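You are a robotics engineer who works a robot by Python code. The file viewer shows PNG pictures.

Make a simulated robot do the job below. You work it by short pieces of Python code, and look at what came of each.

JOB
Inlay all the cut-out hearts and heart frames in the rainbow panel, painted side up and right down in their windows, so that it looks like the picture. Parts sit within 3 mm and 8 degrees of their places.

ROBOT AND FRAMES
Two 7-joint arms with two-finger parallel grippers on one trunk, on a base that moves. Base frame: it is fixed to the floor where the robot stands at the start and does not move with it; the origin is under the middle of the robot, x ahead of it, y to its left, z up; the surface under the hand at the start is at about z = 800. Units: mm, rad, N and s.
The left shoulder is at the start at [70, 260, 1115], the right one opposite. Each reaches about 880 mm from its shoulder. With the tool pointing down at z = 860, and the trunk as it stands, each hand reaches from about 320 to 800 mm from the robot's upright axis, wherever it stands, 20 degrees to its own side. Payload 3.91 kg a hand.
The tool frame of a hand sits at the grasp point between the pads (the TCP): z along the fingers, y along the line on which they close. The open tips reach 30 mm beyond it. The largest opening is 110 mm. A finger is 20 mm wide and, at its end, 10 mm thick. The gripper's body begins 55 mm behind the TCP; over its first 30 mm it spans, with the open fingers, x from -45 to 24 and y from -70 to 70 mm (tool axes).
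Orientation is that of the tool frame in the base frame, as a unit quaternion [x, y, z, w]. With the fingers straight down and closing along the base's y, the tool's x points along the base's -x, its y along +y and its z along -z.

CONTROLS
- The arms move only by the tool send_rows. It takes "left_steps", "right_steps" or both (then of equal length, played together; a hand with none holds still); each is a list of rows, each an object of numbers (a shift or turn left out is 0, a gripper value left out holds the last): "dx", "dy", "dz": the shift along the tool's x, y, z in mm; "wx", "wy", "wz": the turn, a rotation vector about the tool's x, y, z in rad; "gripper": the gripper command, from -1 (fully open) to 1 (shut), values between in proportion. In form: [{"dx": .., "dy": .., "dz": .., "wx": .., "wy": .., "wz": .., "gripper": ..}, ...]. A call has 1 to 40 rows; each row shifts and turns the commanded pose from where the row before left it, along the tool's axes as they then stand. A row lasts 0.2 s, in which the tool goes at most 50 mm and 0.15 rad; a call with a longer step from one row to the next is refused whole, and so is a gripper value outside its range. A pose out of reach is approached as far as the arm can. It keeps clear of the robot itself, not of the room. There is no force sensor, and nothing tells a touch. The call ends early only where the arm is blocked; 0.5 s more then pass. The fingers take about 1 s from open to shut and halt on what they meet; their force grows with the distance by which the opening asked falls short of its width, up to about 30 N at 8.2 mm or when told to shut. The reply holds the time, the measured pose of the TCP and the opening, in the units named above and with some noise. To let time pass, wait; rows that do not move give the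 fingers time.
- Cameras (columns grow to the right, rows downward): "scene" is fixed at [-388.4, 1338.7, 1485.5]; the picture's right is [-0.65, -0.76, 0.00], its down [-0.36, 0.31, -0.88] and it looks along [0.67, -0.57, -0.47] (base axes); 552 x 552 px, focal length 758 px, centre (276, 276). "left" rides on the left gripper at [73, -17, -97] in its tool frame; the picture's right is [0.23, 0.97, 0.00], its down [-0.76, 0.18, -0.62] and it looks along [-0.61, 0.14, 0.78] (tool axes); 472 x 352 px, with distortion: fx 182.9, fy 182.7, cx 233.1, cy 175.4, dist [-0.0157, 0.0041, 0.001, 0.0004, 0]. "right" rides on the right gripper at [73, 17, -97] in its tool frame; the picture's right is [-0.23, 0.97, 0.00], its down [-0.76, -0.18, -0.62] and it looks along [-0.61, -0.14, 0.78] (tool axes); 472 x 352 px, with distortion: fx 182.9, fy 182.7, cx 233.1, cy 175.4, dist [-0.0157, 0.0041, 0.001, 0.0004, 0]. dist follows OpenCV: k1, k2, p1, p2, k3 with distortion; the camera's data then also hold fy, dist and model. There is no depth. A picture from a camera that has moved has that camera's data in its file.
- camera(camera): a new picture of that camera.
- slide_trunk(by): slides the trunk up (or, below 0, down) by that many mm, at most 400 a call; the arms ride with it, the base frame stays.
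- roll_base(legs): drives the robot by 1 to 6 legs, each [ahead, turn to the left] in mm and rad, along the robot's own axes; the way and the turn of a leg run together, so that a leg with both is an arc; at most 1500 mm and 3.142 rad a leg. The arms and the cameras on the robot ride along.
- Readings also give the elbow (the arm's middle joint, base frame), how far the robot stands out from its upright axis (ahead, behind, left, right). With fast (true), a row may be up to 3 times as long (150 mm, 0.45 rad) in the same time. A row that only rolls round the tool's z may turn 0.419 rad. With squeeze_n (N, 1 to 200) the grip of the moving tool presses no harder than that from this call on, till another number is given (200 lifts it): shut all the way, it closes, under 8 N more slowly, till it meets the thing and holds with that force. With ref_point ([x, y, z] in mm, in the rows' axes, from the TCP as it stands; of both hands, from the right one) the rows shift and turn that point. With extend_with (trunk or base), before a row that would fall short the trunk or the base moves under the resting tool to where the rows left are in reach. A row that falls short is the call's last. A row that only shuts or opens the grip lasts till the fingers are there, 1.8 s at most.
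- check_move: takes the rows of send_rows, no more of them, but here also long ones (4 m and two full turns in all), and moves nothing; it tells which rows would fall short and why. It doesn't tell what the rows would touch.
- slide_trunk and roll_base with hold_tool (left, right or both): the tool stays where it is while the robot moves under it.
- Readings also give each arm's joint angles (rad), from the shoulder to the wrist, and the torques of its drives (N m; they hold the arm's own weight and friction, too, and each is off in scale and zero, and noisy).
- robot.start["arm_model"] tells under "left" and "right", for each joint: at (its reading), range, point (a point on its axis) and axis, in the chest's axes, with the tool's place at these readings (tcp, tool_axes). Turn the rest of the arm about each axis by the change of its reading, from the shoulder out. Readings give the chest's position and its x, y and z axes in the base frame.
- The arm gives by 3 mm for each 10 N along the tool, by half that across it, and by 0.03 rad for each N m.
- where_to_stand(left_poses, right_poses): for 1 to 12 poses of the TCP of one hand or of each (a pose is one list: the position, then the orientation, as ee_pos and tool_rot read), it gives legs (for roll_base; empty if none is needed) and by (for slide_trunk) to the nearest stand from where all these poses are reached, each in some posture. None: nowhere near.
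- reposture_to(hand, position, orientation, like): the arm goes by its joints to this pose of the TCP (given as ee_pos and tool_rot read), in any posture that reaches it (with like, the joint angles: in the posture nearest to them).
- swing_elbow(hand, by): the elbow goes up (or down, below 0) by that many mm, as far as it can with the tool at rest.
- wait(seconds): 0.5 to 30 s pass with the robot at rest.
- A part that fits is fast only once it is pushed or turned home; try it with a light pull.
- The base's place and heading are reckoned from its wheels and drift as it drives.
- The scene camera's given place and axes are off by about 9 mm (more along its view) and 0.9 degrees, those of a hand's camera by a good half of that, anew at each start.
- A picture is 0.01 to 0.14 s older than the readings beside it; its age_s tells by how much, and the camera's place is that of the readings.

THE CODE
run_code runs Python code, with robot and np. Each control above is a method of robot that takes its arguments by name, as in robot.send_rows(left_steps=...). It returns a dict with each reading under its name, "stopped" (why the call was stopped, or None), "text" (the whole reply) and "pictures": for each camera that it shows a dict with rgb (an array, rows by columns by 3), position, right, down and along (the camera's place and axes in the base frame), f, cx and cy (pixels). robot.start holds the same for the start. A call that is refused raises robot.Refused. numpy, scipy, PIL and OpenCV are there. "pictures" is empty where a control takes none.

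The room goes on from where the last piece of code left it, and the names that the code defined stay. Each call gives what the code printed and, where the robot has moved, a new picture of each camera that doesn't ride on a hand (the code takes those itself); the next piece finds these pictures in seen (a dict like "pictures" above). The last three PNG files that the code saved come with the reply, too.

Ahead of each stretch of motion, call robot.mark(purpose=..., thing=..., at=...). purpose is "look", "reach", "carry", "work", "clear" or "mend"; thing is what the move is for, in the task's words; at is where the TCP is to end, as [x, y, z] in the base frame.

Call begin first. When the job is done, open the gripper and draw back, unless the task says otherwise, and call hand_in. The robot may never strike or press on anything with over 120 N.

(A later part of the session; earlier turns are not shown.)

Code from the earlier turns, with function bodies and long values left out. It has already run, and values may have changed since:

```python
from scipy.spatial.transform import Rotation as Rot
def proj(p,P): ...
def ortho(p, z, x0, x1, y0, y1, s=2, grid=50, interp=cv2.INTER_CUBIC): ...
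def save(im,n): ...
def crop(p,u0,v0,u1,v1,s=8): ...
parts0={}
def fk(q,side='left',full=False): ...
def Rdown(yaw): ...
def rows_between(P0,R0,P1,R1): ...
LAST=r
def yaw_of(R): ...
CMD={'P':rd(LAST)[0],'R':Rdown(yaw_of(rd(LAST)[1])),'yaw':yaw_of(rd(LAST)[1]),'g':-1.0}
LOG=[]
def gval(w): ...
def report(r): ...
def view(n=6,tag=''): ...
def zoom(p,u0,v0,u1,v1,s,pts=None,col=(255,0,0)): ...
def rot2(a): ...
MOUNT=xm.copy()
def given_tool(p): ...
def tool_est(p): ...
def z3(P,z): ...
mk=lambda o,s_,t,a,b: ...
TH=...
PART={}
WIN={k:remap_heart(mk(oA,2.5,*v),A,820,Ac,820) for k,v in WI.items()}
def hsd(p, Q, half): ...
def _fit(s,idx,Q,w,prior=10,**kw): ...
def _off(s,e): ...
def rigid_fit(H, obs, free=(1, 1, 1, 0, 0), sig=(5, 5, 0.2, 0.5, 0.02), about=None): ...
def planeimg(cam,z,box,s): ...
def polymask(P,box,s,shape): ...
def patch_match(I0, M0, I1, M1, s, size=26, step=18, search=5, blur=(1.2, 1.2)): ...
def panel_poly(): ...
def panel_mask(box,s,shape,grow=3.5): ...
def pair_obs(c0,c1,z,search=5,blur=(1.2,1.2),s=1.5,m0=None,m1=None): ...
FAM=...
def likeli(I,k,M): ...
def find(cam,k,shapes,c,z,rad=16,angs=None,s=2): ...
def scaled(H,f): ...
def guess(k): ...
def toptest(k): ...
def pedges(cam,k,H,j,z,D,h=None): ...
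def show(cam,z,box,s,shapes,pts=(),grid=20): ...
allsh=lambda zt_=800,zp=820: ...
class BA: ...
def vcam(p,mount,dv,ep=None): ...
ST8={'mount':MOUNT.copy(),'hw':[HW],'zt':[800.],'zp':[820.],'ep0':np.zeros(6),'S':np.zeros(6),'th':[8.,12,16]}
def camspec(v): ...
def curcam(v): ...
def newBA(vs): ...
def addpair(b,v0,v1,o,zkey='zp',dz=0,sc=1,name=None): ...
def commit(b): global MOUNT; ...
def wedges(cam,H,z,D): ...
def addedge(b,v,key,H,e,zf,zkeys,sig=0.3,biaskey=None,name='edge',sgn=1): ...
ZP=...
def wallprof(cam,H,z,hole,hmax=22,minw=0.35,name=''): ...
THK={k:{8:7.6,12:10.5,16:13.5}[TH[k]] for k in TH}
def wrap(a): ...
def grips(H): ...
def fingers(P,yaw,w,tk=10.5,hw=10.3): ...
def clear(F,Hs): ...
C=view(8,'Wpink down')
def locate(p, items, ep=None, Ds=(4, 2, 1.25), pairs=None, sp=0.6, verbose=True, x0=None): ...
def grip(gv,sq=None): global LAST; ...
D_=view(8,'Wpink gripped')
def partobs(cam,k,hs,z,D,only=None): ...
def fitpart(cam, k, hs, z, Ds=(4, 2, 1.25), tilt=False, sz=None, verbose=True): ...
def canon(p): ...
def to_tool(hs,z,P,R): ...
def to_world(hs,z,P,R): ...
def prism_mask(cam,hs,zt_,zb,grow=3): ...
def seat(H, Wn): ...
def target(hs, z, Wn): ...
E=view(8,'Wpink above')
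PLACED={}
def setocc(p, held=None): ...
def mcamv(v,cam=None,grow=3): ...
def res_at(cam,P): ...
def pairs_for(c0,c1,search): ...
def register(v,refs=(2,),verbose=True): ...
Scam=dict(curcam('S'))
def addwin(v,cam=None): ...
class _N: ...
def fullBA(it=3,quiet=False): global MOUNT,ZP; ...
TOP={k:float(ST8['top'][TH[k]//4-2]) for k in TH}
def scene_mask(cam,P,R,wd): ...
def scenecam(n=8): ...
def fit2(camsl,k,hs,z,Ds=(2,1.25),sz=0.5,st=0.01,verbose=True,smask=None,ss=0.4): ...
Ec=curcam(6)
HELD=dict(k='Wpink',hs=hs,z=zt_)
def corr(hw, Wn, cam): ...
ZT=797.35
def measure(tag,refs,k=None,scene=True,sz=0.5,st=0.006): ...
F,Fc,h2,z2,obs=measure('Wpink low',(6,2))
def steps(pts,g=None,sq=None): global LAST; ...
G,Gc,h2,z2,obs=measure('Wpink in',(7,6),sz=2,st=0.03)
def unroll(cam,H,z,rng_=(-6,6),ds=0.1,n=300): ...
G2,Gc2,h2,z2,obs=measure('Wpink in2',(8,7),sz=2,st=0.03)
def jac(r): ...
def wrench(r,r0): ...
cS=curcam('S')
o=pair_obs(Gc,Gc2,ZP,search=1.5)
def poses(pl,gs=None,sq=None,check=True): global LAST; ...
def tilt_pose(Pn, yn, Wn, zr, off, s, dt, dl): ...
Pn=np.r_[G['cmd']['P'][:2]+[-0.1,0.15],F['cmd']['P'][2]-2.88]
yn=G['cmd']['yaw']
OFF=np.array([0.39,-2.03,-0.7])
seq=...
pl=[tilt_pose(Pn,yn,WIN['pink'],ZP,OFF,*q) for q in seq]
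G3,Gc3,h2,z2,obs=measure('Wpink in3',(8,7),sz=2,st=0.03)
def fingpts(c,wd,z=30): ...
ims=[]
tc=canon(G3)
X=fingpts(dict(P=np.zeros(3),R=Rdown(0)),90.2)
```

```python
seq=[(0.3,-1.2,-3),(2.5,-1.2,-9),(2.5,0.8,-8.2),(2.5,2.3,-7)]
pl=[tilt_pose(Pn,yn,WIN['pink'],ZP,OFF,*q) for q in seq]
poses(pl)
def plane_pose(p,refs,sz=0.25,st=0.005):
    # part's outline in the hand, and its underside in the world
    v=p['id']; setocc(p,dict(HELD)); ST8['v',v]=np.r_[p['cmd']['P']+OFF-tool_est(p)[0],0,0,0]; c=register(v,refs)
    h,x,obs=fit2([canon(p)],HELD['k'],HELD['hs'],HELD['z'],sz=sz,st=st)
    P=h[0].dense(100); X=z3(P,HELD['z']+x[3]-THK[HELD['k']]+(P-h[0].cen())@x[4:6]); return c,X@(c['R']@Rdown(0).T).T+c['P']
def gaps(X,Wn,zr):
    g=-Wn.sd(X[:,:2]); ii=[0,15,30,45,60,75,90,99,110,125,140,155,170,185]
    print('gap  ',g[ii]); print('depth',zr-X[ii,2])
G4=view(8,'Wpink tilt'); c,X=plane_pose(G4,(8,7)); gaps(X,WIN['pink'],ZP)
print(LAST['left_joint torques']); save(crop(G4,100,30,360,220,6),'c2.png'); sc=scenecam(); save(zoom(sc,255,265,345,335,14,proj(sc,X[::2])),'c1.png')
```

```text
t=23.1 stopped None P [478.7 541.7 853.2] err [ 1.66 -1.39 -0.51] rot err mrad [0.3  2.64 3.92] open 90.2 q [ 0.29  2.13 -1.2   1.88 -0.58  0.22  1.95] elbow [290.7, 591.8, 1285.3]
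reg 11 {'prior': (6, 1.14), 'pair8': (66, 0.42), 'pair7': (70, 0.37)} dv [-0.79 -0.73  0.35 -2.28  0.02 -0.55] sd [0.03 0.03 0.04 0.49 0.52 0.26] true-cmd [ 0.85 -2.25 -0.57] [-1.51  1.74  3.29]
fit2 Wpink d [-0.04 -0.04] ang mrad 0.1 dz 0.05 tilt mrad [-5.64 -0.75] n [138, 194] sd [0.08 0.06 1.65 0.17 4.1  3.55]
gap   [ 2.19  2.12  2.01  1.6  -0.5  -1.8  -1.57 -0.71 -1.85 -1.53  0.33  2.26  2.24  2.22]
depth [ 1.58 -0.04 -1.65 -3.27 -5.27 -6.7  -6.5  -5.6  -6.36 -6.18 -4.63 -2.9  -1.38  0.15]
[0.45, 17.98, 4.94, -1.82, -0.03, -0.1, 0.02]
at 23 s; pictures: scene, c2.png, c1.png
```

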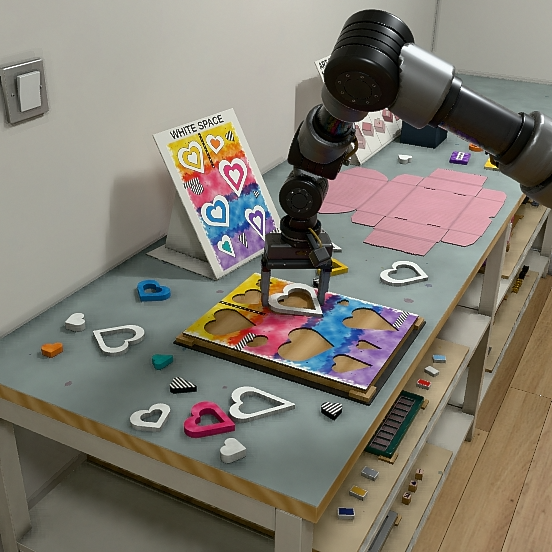

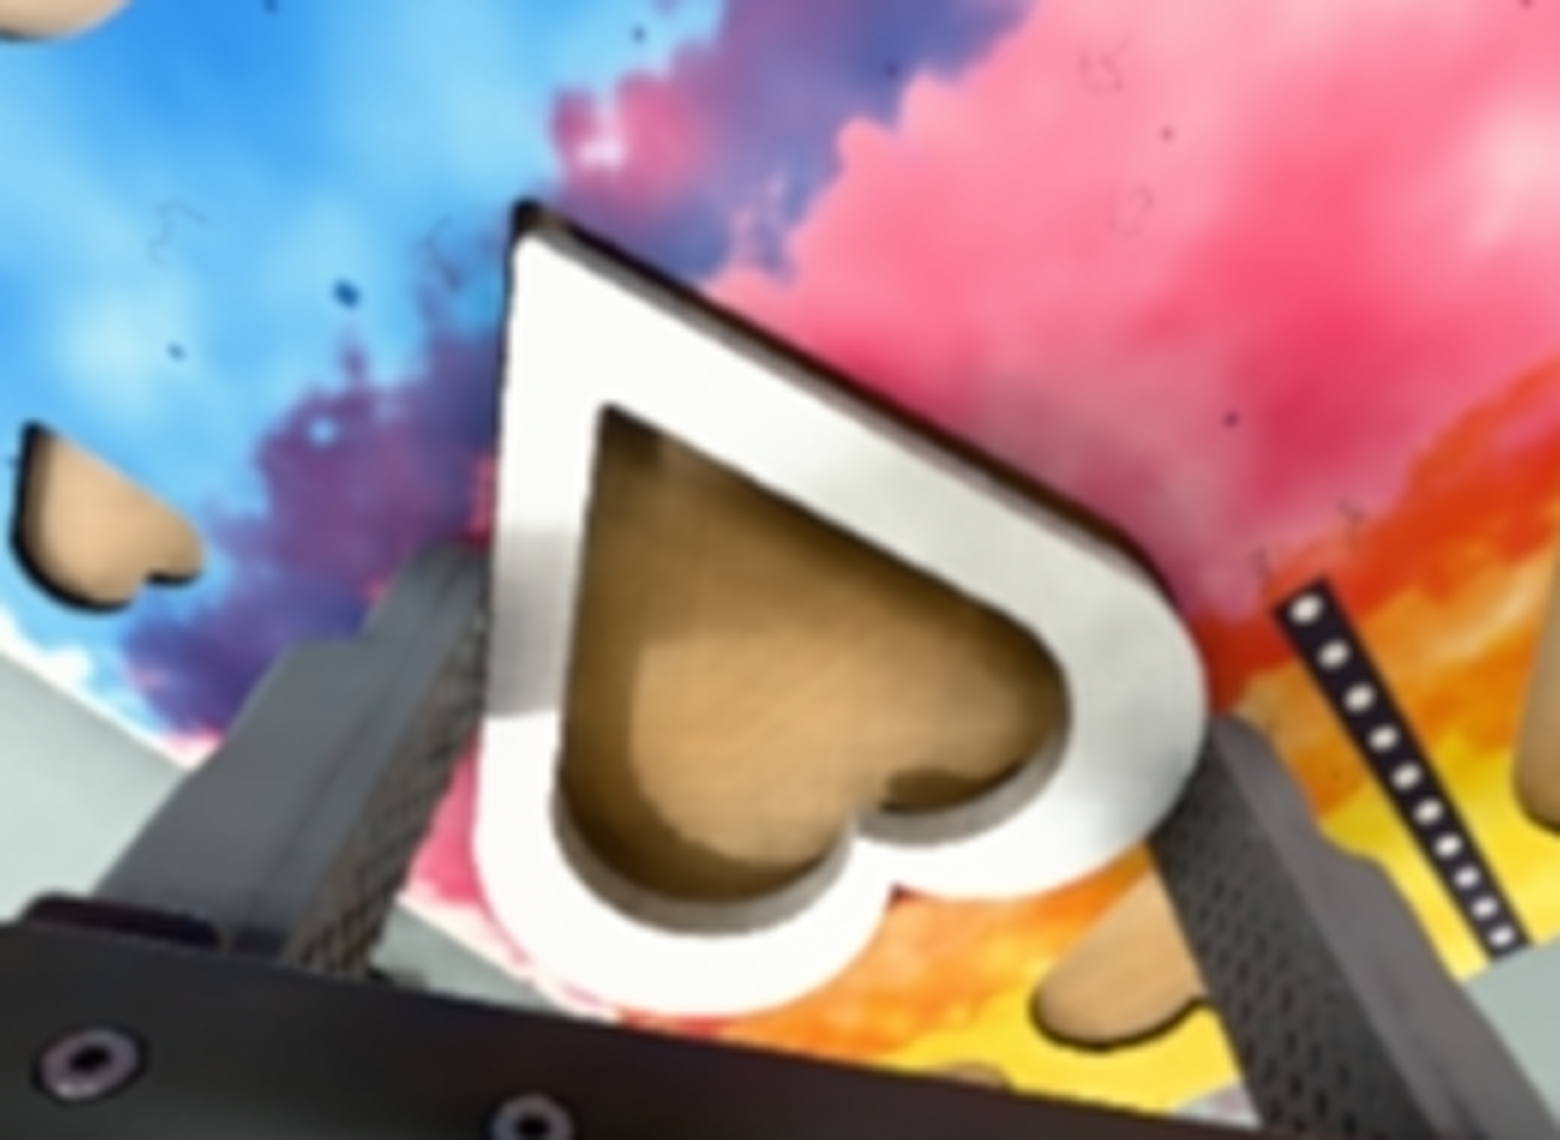

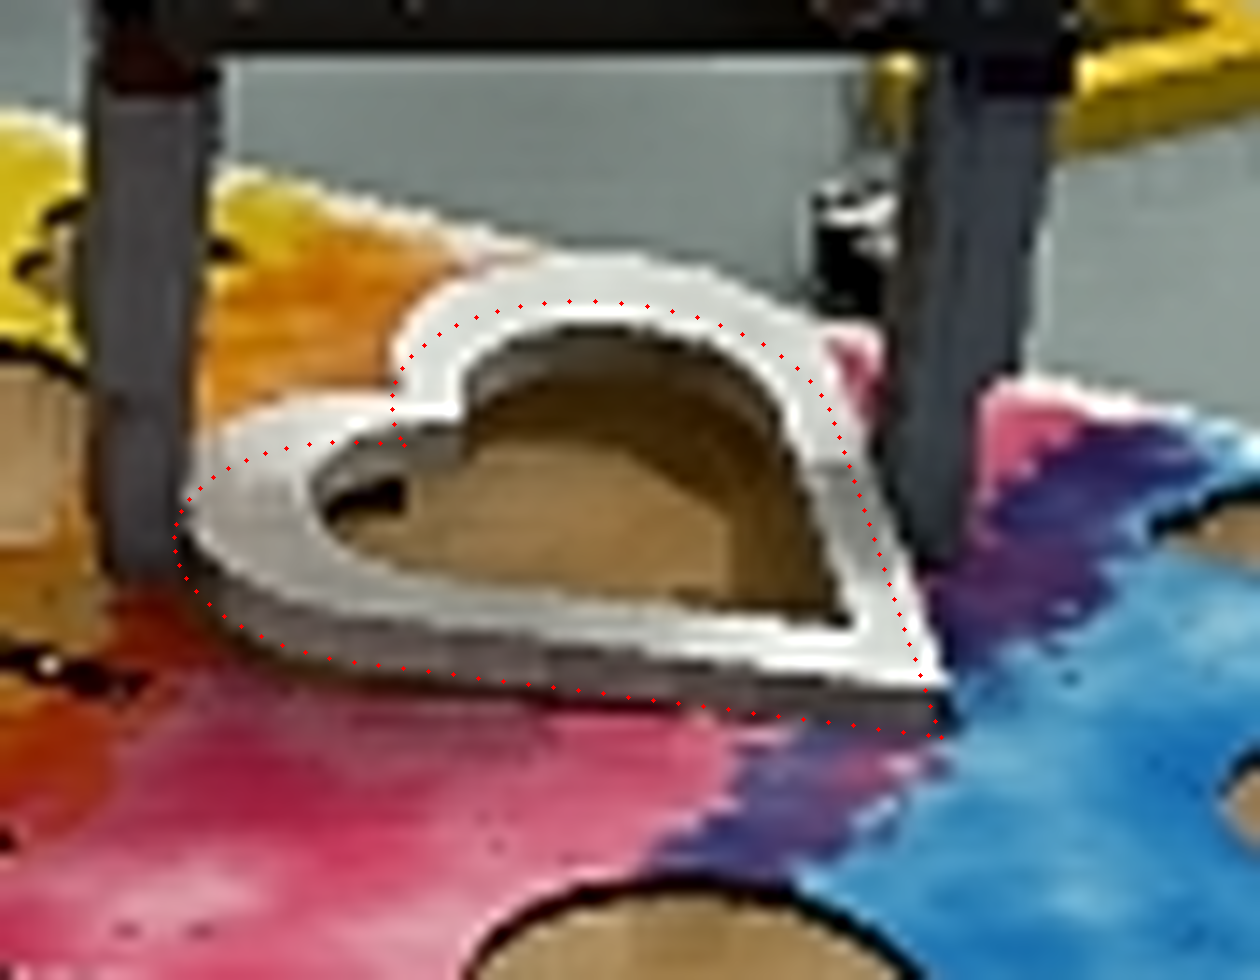

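```python
seq=[(1.0,2.7,-6.5),(0,2.7,-6),(-0.2,2.7,-4),(-0.2,2.7,-2)]
pl=[tilt_pose(Pn,yn,WIN['pink'],ZP,OFF,*q) for q in seq]
poses(pl)
G5=view(8,'Wpink tilt2'); c,X=plane_pose(G5,(8,7)); gaps(X,WIN['pink'],ZP)
print(LAST['left_joint torques']); save(crop(G5,100,30,360,220,6),'c2.png'); sc=scenecam(); save(zoom(sc,255,265,345,335,14,proj(sc,X[::2])),'c1.png')
```

```text
t=24.1 stopped None P [477.2 542.1 851.1] err [ 1.26 -0.87  0.44] rot err mrad [-1.54  3.28  3.87] open 90.2 q [ 0.27  2.12 -1.18  1.85 -0.61  0.27  1.94] elbow [299.0, 586.9, 1282.2]
reg 12 {'prior': (6, 0.94), 'pair8': (70, 0.23), 'pair7': (72, 0.23)} dv [-0.25 -0.94 -0.23 -1.37 -6.13  0.15] sd [0.03 0.03 0.04 0.46 0.51 0.24] true-cmd [ 0.24 -2.27  0.91] [-2.78 -3.13  4.61]
fit2 Wpink d [-0.16 -0.03] ang mrad 0.7 dz 0.25 tilt mrad [-7.53 -3.82] n [127, 187] sd [0.11 0.07 1.76 0.25 5.53 5.06]
gap   [0.22 0.19 0.17 0.2  0.7  1.01 0.86 1.39 1.04 0.98 0.61 0.3  0.29 0.28]
depth [ 0.39 -0.42 -1.23 -2.04 -3.01 -3.65 -3.5  -3.05 -3.39 -3.25 -2.48 -1.66 -0.96 -0.26]
[0.49, 17.33, 4.07, -1.43, -0.19, 0.03, -0.11]
at 24 s; pictures: scene, c2.png, c1.png
```

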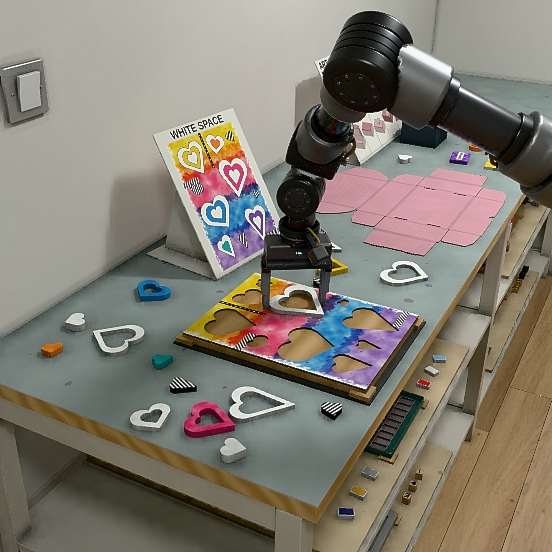

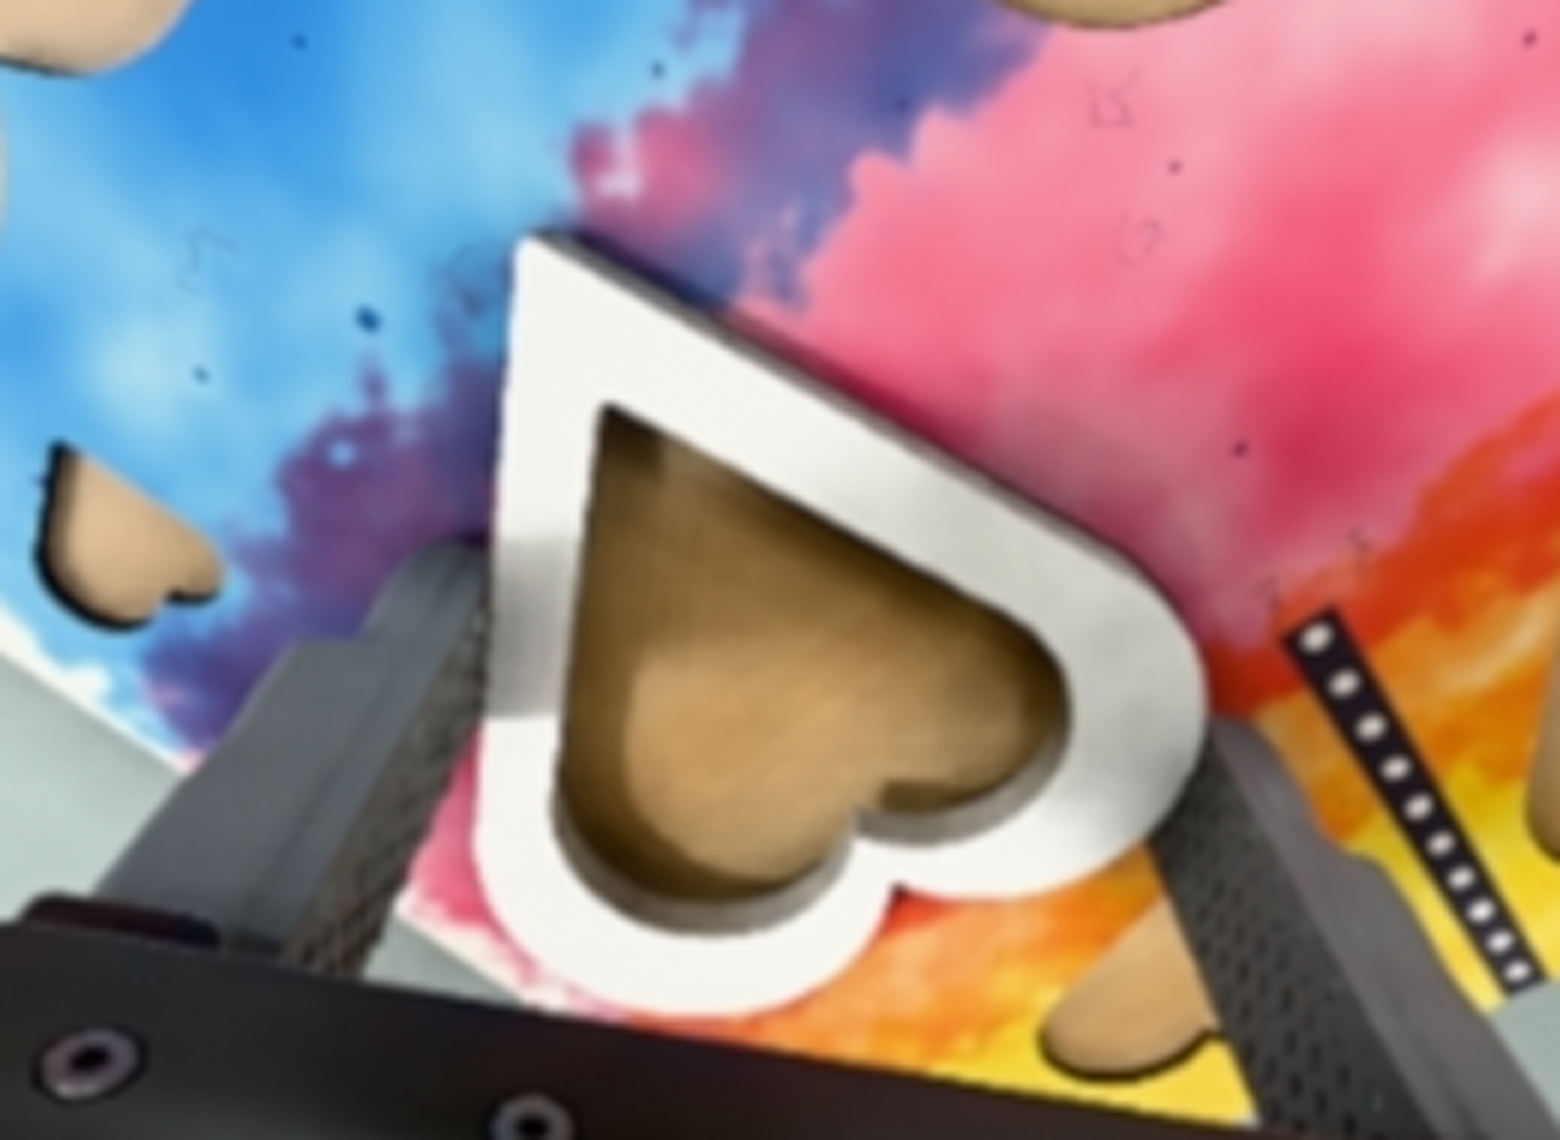

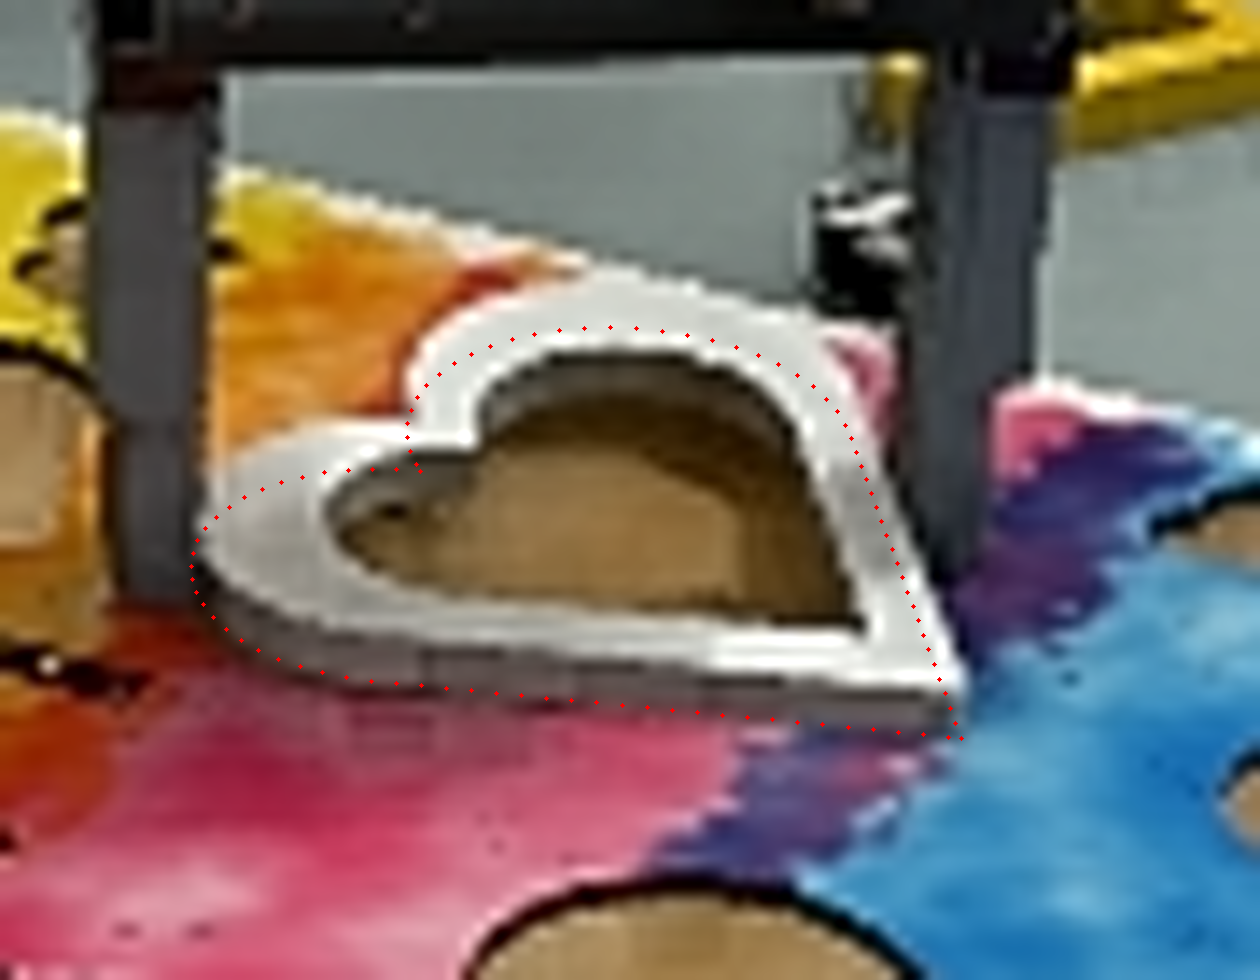

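```python
for p in (G,G2,G3,G4,G5,C,D_):
    c=curcam(p['id']) if p['id']!=5 else vcam(p,MOUNT,p['dv']); X=fingpts(c,p['open'],30); zs=ZP if p['id']>6 else ZT
    print(p['tag'],'lowest modelled tip above surface %.2f'%(X[:,2].min()-zs),'inner corners %.2f'%(X[[0,1,6,7],2].min()-zs),'pushed up %.2f'%(c['P'][2]-p['cmd']['P'][2]+0.7),'read z',p['tcp'][2])
```

```text
Wpink in lowest modelled tip above surface 2.94 inner corners 2.95 pushed up 2.15 read z 849.1
Wpink in2 lowest modelled tip above surface 2.96 inner corners 2.96 pushed up 1.05 read z 849.1
Wpink in3 lowest modelled tip above surface 2.96 inner corners 2.96 pushed up 2.25 read z 850.9
Wpink tilt lowest modelled tip above surface 2.85 inner corners 3.36 pushed up 0.13 read z 853.2
Wpink tilt2 lowest modelled tip above surface 2.85 inner corners 3.12 pushed up 1.61 read z 851.1
Wpink down lowest modelled tip above surface 3.30 inner corners 3.30 pushed up 0.38 read z 830.2
Wpink gripped lowest modelled tip above surface 3.43 inner corners 3.45 pushed up 0.59 read z 830.0
at 24 s; pictures: none, as the robot has not moved
```

```python
ZTIP=32.95
seq=[(0.1,1.0,-2.2),(0.2,0.3,-1.2)]
pl=[tilt_pose(Pn,yn,WIN['pink'],ZP,OFF,*q) for q in seq]
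poses(pl)
G6=view(8,'Wpink level'); c,X=plane_pose(G6,(8,7),sz=0.1,st=0.002); gaps(X,WIN['pink'],ZP)
```

```text
t=24.7 stopped None P [477.8 542.  850.5] err [ 0.43 -1.12 -0.68] rot err mrad [3.48 2.13 4.47] open 90.2 q [ 0.25  2.11 -1.15  1.83 -0.63  0.3   1.94] elbow [302.6, 584.0, 1284.2]
reg 13 {'prior': (6, 0.99), 'pair8': (70, 0.22), 'pair7': (72, 0.22)} dv [-0.08 -0.61  0.44 -0.54 -3.56 -1.07] sd [0.03 0.03 0.04 0.44 0.5  0.23] true-cmd [-0.1  -2.18 -0.4 ] [ 3.03 -1.88  4.65]
fit2 Wpink d [-0.04 -0.08] ang mrad 1.1 dz 0.02 tilt mrad [-2.53 -0.55] n [127, 184] sd [0.06 0.05 1.49 0.09 3.02 1.97]
gap   [0.22 0.44 0.43 0.47 0.83 0.87 0.58 1.23 0.93 0.71 0.4  0.24 0.23 0.22]
depth [-0.06 -0.28 -0.5  -0.73 -1.06 -1.38 -1.43 -1.32 -1.49 -1.54 -1.32 -0.99 -0.67 -0.36]
at 25 s; pictures: scene
```

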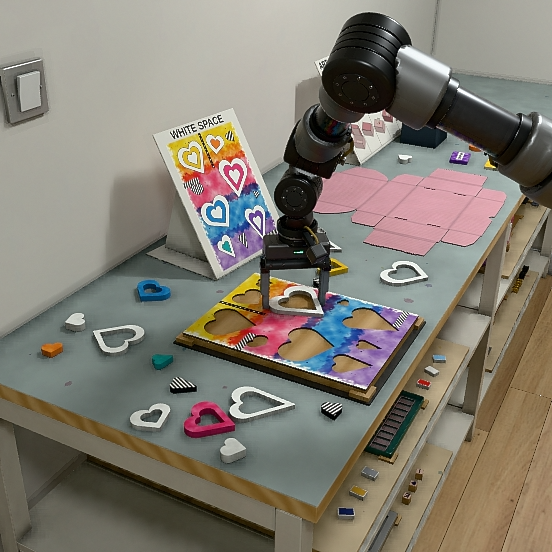

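```python
poses([(CMD['P']+[0.35,-0.05,-0.25],CMD['R'])])
G7=view(8,'Wpink level2'); c,X=plane_pose(G7,(8,7),sz=0.1,st=0.002); gaps(X,WIN['pink'],ZP)
if (-WIN['pink'].sd(X[:,:2])).min()>0.28:
    robot.mark(purpose='clear',thing='big white heart frame',at=list(CMD['P']+OFF))
    grip(gval(98))
    G8=view(8,'Wpink released'); save(crop(G8,100,30,360,220,6),'c2.png')
    G8,Gc8,h2,z2,obs=measure('Wpink released',(8,7),sz=5,st=0.05); corr(h2,WIN['pink'],Gc8)
    save(zoom(G8['scene'],255,265,345,335,14),'c1.png')
```

```text
t=25.1 stopped None P [477.9 542.  850.3] err [ 0.18 -1.07 -0.63] rot err mrad [3.48 2.13 4.47] open 90.2 q [ 0.25  2.11 -1.15  1.83 -0.63  0.3   1.94] elbow [304.2, 581.9, 1282.9]
reg 14 {'prior': (6, 0.91), 'pair8': (70, 0.13), 'pair7': (72, 0.19)} dv [-0.1  -0.51  0.43  0.93  0.29 -0.93] sd [0.03 0.03 0.04 0.44 0.5  0.23] true-cmd [-0.31 -1.99 -0.35] [4.45 1.84 4.65]
fit2 Wpink d [-0.02 -0.09] ang mrad 0.8 dz 0.01 tilt mrad [-2.58 -0.65] n [129, 183] sd [0.06 0.05 1.51 0.09 3.   2.04]
gap   [0.1  0.6  0.58 0.62 0.95 0.88 0.46 1.22 0.92 0.58 0.24 0.15 0.13 0.12]
depth [-0.07 -0.19 -0.31 -0.43 -0.67 -0.95 -1.06 -1.01 -1.17 -1.27 -1.14 -0.87 -0.6  -0.33]
at 25 s; pictures: scene
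```

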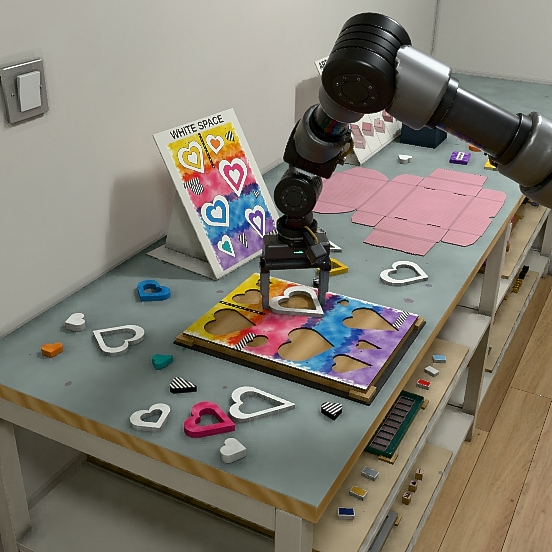

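```python
poses([(CMD['P']+[0.15,-0.2,0.6],CMD['R'])])
G7=view(8,'Wpink level3'); c,X=plane_pose(G7,(8,7),sz=0.1,st=0.002); gaps(X,WIN['pink'],ZP)
def release_check(k,refs,wd):
    robot.mark(purpose='clear',thing=NAME.get(k,k),at=list(CMD['P']+OFF))
    grip(gval(wd))
    return measure(k+' released',refs,sz=5,st=0.05)
NAME={'Wpink':'big white heart frame'}
if (-WIN['pink'].sd(X[:,:2])).min()>0.25:
    G8,Gc8,h2,z2,obs=release_check('Wpink',(8,7),98); corr(h2,WIN['pink'],Gc8)
    save(crop(G8,100,30,360,220,6),'c2.png'); save(zoom(G8['scene'],255,265,345,335,14),'c1.png')
```

```text
t=25.5 stopped None P [478.3 542.3 850.8] err [ 0.43 -0.57 -0.73] rot err mrad [3.48 2.13 4.47] open 90.2 q [ 0.25  2.11 -1.15  1.83 -0.63  0.3   1.93] elbow [300.2, 583.5, 1282.6]
reg 15 {'prior': (6, 0.53), 'pair8': (70, 0.16), 'pair7': (72, 0.2)} dv [-0.11 -0.64  0.04  0.55  0.52 -1.19] sd [0.03 0.03 0.04 0.44 0.5  0.23] true-cmd [-0.11 -1.63 -0.88] [3.98 2.04 4.38]
fit2 Wpink d [-0.03 -0.1 ] ang mrad 1.2 dz 0.01 tilt mrad [-2.09 -0.62] n [124, 182] sd [0.06 0.05 1.5  0.09 3.01 2.02]
gap   [0.23 0.9  0.88 0.9  0.94 0.58 0.1  0.95 0.63 0.23 0.1  0.27 0.26 0.24]
depth [-0.13 -0.26 -0.4  -0.53 -0.78 -1.05 -1.14 -1.08 -1.23 -1.32 -1.17 -0.91 -0.64 -0.38]
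at 26 s; pictures: scene
```

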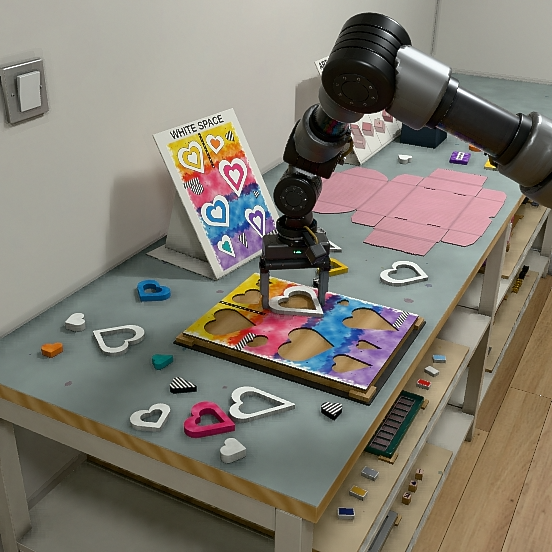

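```python
poses([(CMD['P']+[0.0,-0.55,-0.1],CMD['R'])])
G7=view(8,'Wpink level4'); c,X=plane_pose(G7,(8,7),sz=0.1,st=0.002); gaps(X,WIN['pink'],ZP)
if (-WIN['pink'].sd(X[:,:2])).min()>0.15:
    G8,Gc8,h2,z2,obs=release_check('Wpink',(8,7),98); corr(h2,WIN['pink'],Gc8)
    save(crop(G8,100,30,360,220,6),'c2.png'); save(zoom(G8['scene'],255,265,345,335,14),'c1.png')
```

```text
t=25.9 stopped None P [479.  542.4 850. ] err [ 1.13  0.08 -1.43] rot err mrad [2.93 0.21 4.47] open 90.2 q [ 0.25  2.11 -1.15  1.83 -0.64  0.3   1.94] elbow [303.0, 583.2, 1283.6]
reg 16 {'prior': (6, 0.62), 'pair8': (70, 0.14), 'pair7': (72, 0.19)} dv [-0.31 -1.03  0.57  0.59  0.17  0.05] sd [0.03 0.03 0.04 0.44 0.5  0.23] true-cmd [ 0.27 -1.87 -0.48] [3.72 1.16 4.47]
fit2 Wpink d [-0.   -0.08] ang mrad 1.5 dz 0.01 tilt mrad [-3.57 -0.63] n [126, 185] sd [0.06 0.05 1.51 0.09 2.97 2.03]
gap   [ 0.45  0.45  0.44  0.38  0.03 -0.02  0.24  0.55  0.03  0.39  0.89  1.14  1.14  1.13]
depth [-0.45 -0.57 -0.69 -0.81 -1.04 -1.32 -1.43 -1.37 -1.53 -1.63 -1.5  -1.24 -0.97 -0.7 ]
at 26 s; pictures: scene
```

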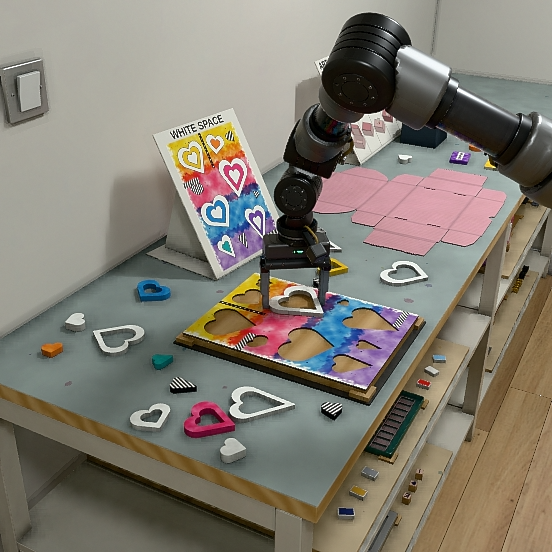

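```python
def bis(Wn): Nn=Wn.nor(); a=Nn[0]+Nn[-1]; return a/np.linalg.norm(a)
def tpose(Pn,yn,Wn,zr,off,tdir,s,dt,al):
    # s: shift away from the point; dt: depth of the point; al: tilt, down toward tdir
    piv=np.r_[Wn.tip,zr]-off; Rt=Rot.from_rotvec(np.array([-tdir[1],tdir[0],0])*al).as_matrix()
    return piv+Rt@(Pn-piv)+np.r_[-bis(Wn)*s,-dt],Rt@Rdown(yn)
def finger_low(P,R,wd,off): return (np.array([[x,sg*(wd/2+y),ZTIP] for sg in (-1,1) for x in (-10,10) for y in (0,10)])@R.T+P+off)[:,2].min()
Wn=WIN['pink']; tx=Rdown(yn)[:2,0]; tdir=tx*np.sign(tx@bis(Wn))+0.9*bis(Wn); tdir/=np.linalg.norm(tdir)
seq=[(1.2,-0.3,0.045),(1.5,1.0,0.062),(1.2,1.7,0.062),(-0.3,1.7,0.062),(-0.8,1.7,0.062)]
pl=[tpose(Pn,yn,Wn,ZP,OFF,tdir,*q) for q in seq]; print([round(finger_low(*p,90.2,OFF)-ZP,2) for p in pl])
poses(pl)
G7=view(8,'Wpink V'); c,X=plane_pose(G7,(8,7),sz=0.1,st=0.002); gaps(X,WIN['pink'],ZP)
```

```text
[np.float64(1.69), np.float64(0.91), np.float64(0.21), np.float64(0.21), np.float64(0.21)]
t=27.9 stopped None P [475.6 542.4 851.6] err [ 0.84 -1.19 -0.77] rot err mrad [-3.65 -5.23  1.9 ] open 90.2 q [ 0.3   2.13 -1.22  1.87 -0.58  0.26  1.94] elbow [292.0, 590.3, 1288.1]
reg 17 {'prior': (6, 0.68), 'pair8': (70, 0.31), 'pair7': (70, 0.31)} dv [ 0.01 -0.93  0.36  0.61  3.53  0.42] sd [0.03 0.03 0.04 0.48 0.51 0.25] true-cmd [ 0.78 -2.19 -0.68] [-2.77 -0.28  3.85]
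fit2 Wpink d [-0.06 -0.07] ang mrad 1.1 dz 0.04 tilt mrad [-3.73  0.13] n [137, 191] sd [0.06 0.05 1.48 0.11 3.11 1.83]
gap   [0.15 0.11 0.07 0.1  0.77 1.2  1.01 1.55 1.17 1.09 0.64 0.27 0.26 0.25]
depth [ 1.36 -0.12 -1.59 -3.08 -4.51 -5.09 -4.39 -3.53 -3.78 -3.14 -1.8  -0.79 -0.05  0.68]
at 28 s; pictures: scene
```

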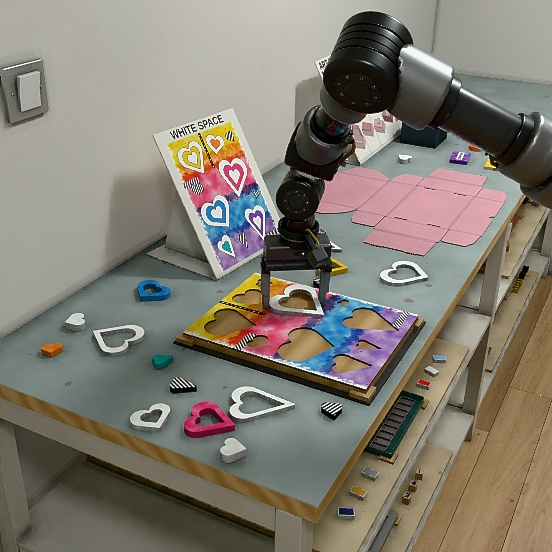

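```python
robot.mark(purpose='clear',thing='big white heart frame',at=list(CMD['P']+OFF))
grip(gval(98))
G8=view(8,'Wpink released'); setocc(G8,dict(HELD)); ST8['v',G8['id']]=np.r_[G8['cmd']['P']+OFF-tool_est(G8)[0],0,0,0]; register(G8['id'],(8,7))
def seated(k,hs,Wn,cams_,smask=None,z0=None):
    d,a,cl,_=seat(hs[0],Wn); c=hs[0].cen(); h=[H.moved(d,a,c) for H in hs]; z0=ZP-3.5+THK[k] if z0 is None else z0
    h2,x,obs=fit2(cams_,k,h,z0,Ds=(3,2,1.25),sz=3,st=0.05,smask=smask); P=h2[0].dense(50); zz=z0+x[3]+(P-h2[0].cen())@x[4:6]
    print(k,'top above panel: mean %.2f min %.2f max %.2f'%(z0+x[3]-ZP,zz.min()-ZP,zz.max()-ZP),'least gap %.2f'%(-Wn.sd(P)).min()); return h2,z0+x[3],obs
sc=scenecam(); c=curcam(G8['id'])
h2,z2,obs=seated('Wpink',HELD['hs'],WIN['pink'],[c,sc],scene_mask(sc,c['P'],c['R'],98))
save(crop(G8,100,30,360,220,6),'c2.png'); save(zoom(sc,255,265,345,335,14),'c1.png')
```

```text
t=28.4 stopped None P [475.4 543.9 851.6] err [ 0.64  0.31 -0.77] rot err mrad [-3.72 -5.24  3.82] open 98.3 q [ 0.31  2.13 -1.22  1.87 -0.57  0.25  1.94] elbow [292.0, 590.3, 1288.1]
reg 18 {'prior': (6, 0.34), 'pair8': (66, 0.41), 'pair7': (66, 0.49)} dv [-0.77 -1.76  0.12  0.42 -0.15  0.09] sd [0.03 0.03 0.04 0.48 0.59 0.27] true-cmd [-0.82 -2.12 -0.52] [-2.62 -4.73  4.75]
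fit2 Wpink d [-0.25 -0.19] ang mrad 2.1 dz -0.04 tilt mrad [3.95 1.63] n [188, 204, 142, 150] sd [0.07 0.06 1.54 0.13 3.05 2.59]
Wpink top above panel: mean 4.06 min 3.80 max 4.25 least gap 0.16
at 28 s; pictures: scene, c2.png, c1.png
```

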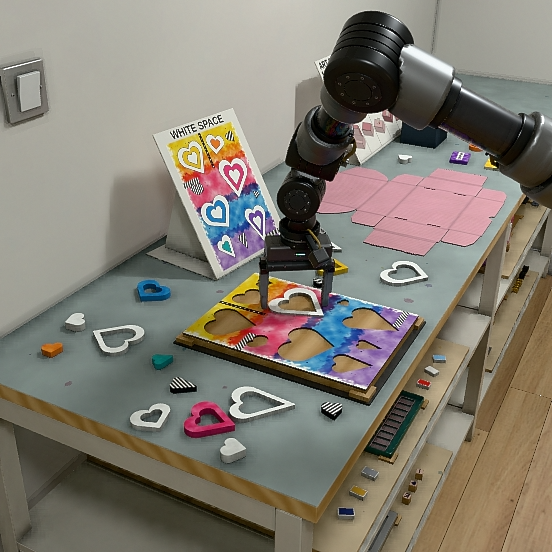

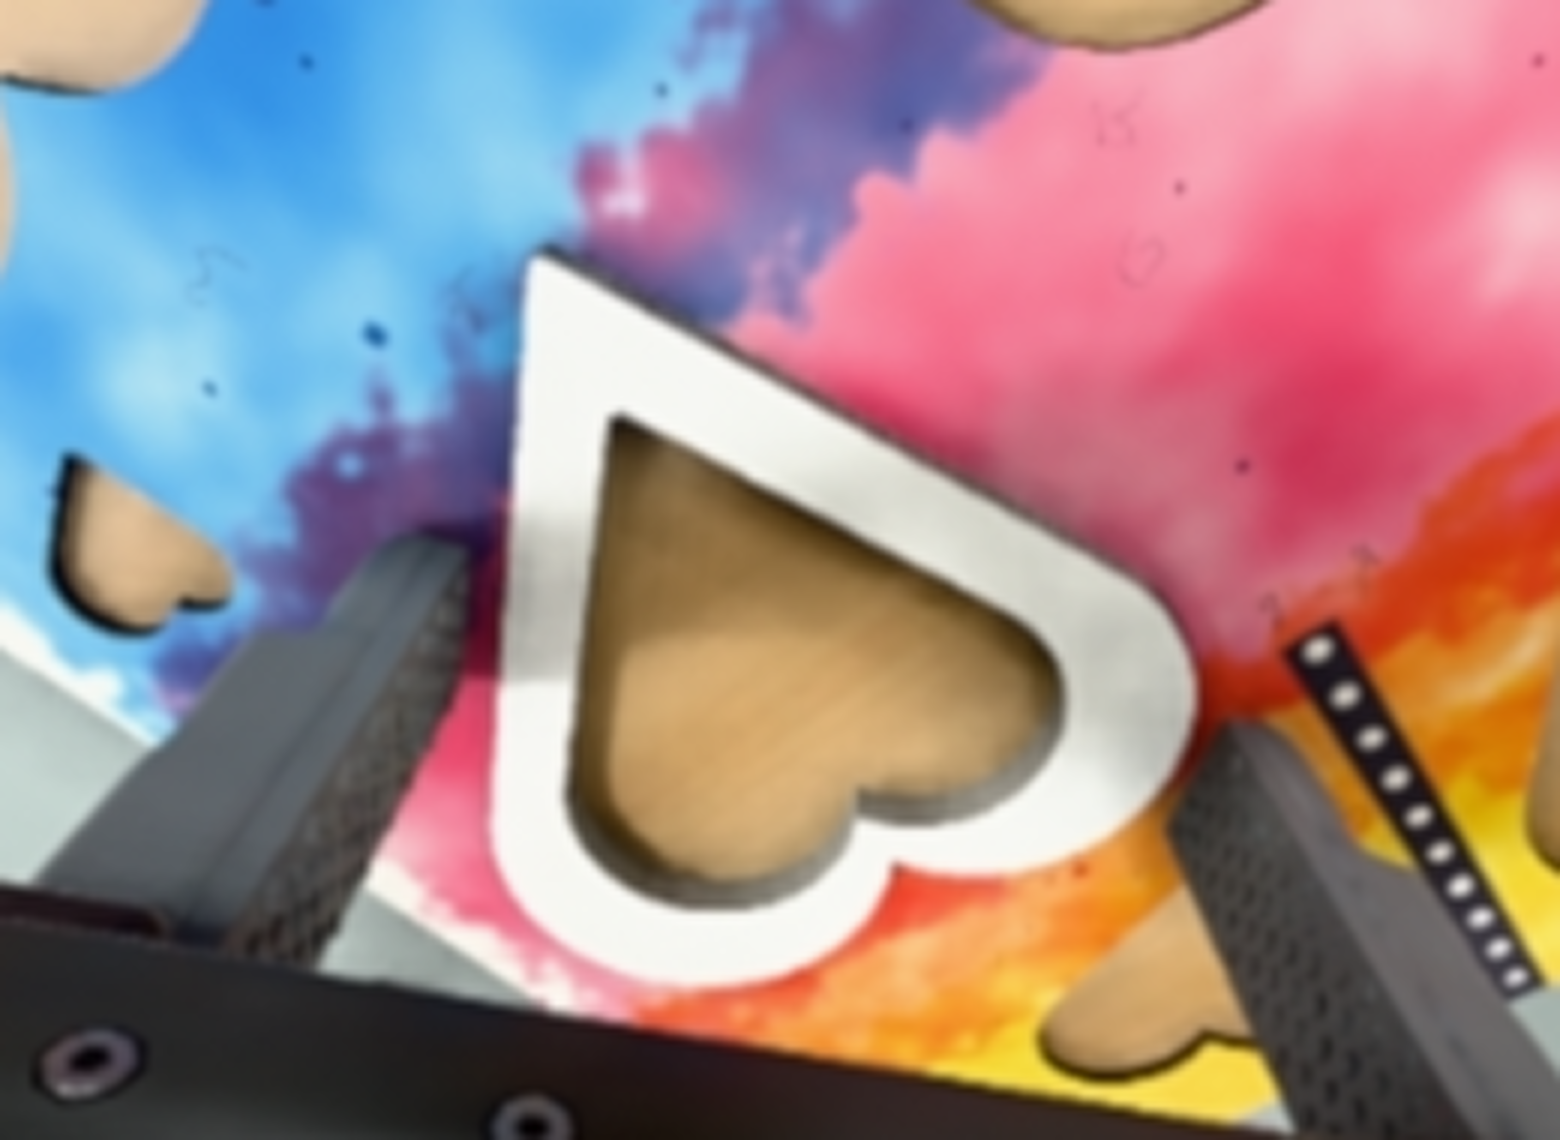

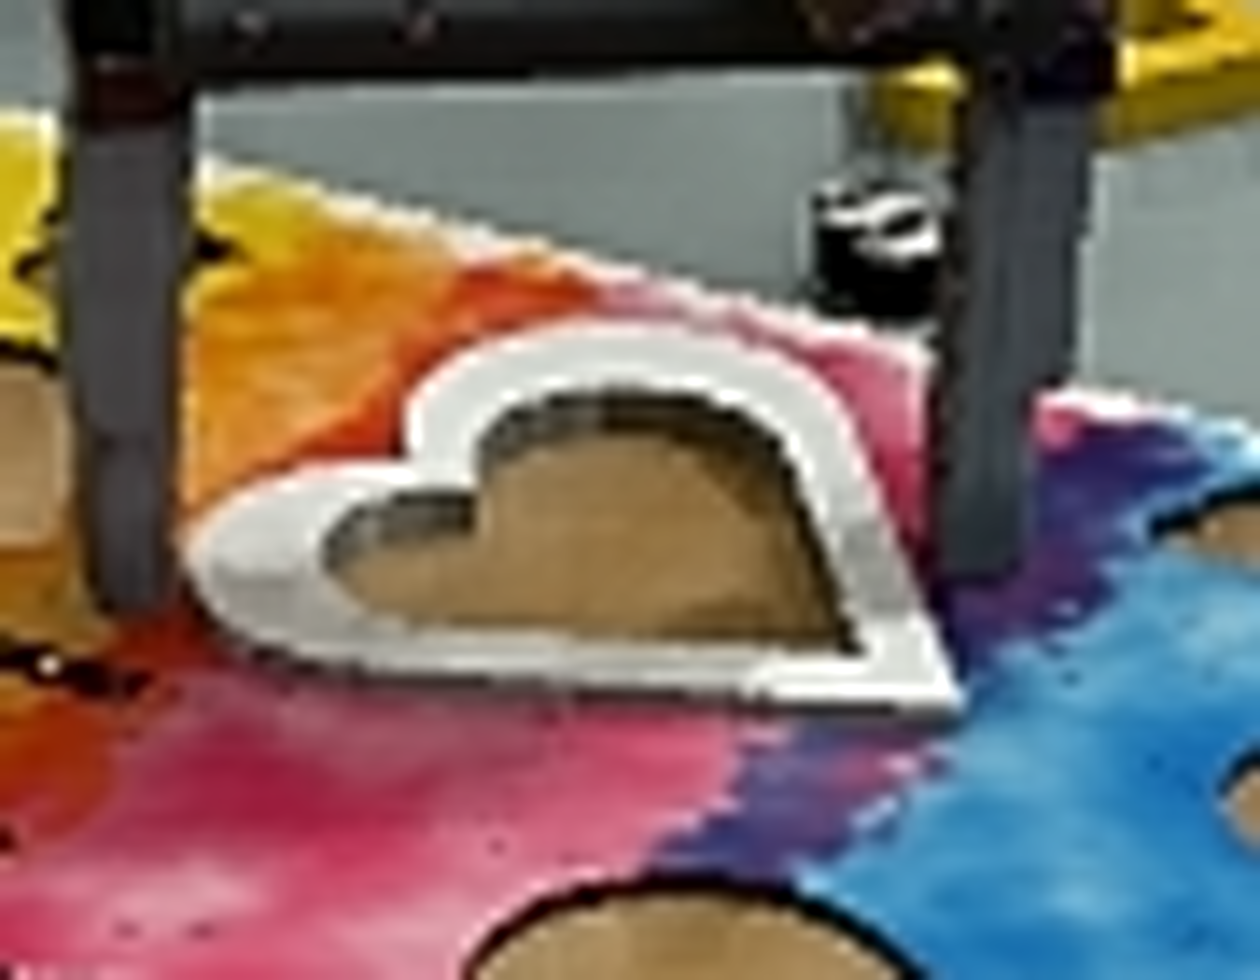

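```python
PLACED['Wpink']=dict(hs=h2,z=z2); HELD=None; del PART['Wpink']
ZT=797.5; THK={k:TOP[k]-ZT for k in TH}; print(THK['Wpink'],THK['pink'],THK['H1'])
rows=[]
for k,vv in (('S_left',['S',3,0]),('S_long',['S',3,0]),('S_tiny',['S',1,6]),('S_round',['S',1,0])):
    c=parts0[k][:2]+[3,-4]; box=(c[0]-35,c[0]+35,c[1]-35,c[1]+35)
    rows.append(np.vstack([ortho(curcam(v),807.8,*box,6,grid=20) for v in vv]))
save(np.hstack(rows),'o.png')
for k in ('Wpurple','Wblue','Wteal','Worange','Wyellow'):
    H=PART[k][0]; Wn=WIN[FAM[k]]; d,a,cl,_=seat(H,Wn)
    for g in grips(H):
        Pp=rot2(a)@(g['P']-H.cen())+H.cen()+d
        if Rdown(g['yaw'])[:2,0]@bis(H)>0:
            print(k,'side',g['side'],'yaw %.2f -> %.2f w %.1f foot %.0f/%.0f off %.1f'%(g['yaw'],g['yaw']+a,g['w'],g['foot'],g['Ls'],g['off']),'table',clear(fingers(g['P'],g['yaw'],g['w']+12),[(q,PART[q][0]) for q in PART if q!=k]),'panel',clear(fingers(Pp,g['yaw']+a,g['w']+7),[(q,WIN[q]) for q in WIN if q!=FAM[k]]))
```

```text
7.455602434941966 10.306863056442467 13.385158036349708
Wpurple side 0 yaw 0.30 -> -0.23 w 74.7 foot 57/73 off 4.6 table (-9.45761094107852, 'pink') panel (25.969618521007423, 'pink')
Wpurple side 1 yaw 1.31 -> 0.78 w 72.1 foot 58/78 off 4.5 table (32.629849542195075, 'pink') panel (18.088956475991743, 'S_tiny')
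Wblue side 0 yaw -0.45 -> -0.18 w 91.0 foot 19/51 off -10.2 table (51.81113265128051, 'yellow') panel (28.871396243348563, 'S_round')
Wblue side 1 yaw 1.30 -> 1.56 w 81.0 foot 17/57 off -17.6 table (99, '') panel (6.29325699236756, 'teal')
Wteal side 0 yaw -0.15 -> 0.23 w 49.4 foot 39/48 off 3.6 table (31.042584765975512, 'H3') panel (13.674787359305018, 'S_long')
Wteal side 1 yaw 0.86 -> 1.24 w 47.2 foot 38/51 off 2.8 table (32.71821082968878, 'yellow') panel (4.533139240201024, 'blue')
Worange side 0 yaw -0.95 -> -0.84 w 49.5 foot 15/38 off -7.2 table (14.077406673944388, 'pink') panel (6.032909938829792, 'pink')
Worange side 1 yaw 0.73 -> 0.84 w 54.7 foot 11/30 off -7.8 table (36.95008975774532, 'pink') panel (-3.690012013961607, 'S_a')
Wyellow side 0 yaw 2.89 -> -0.06 w 80.2 foot 32/58 off -5.1 table (38.3451460385211, 'H2') panel (31.916876271195754, 'orange')
Wyellow side 1 yaw -1.93 -> -4.88 w 78.0 foot 29/57 off -9.5 table (29.52508703325529, 'H2') panel (14.265880718201549, 'S_round')
at 28 s; pictures: o.png
```

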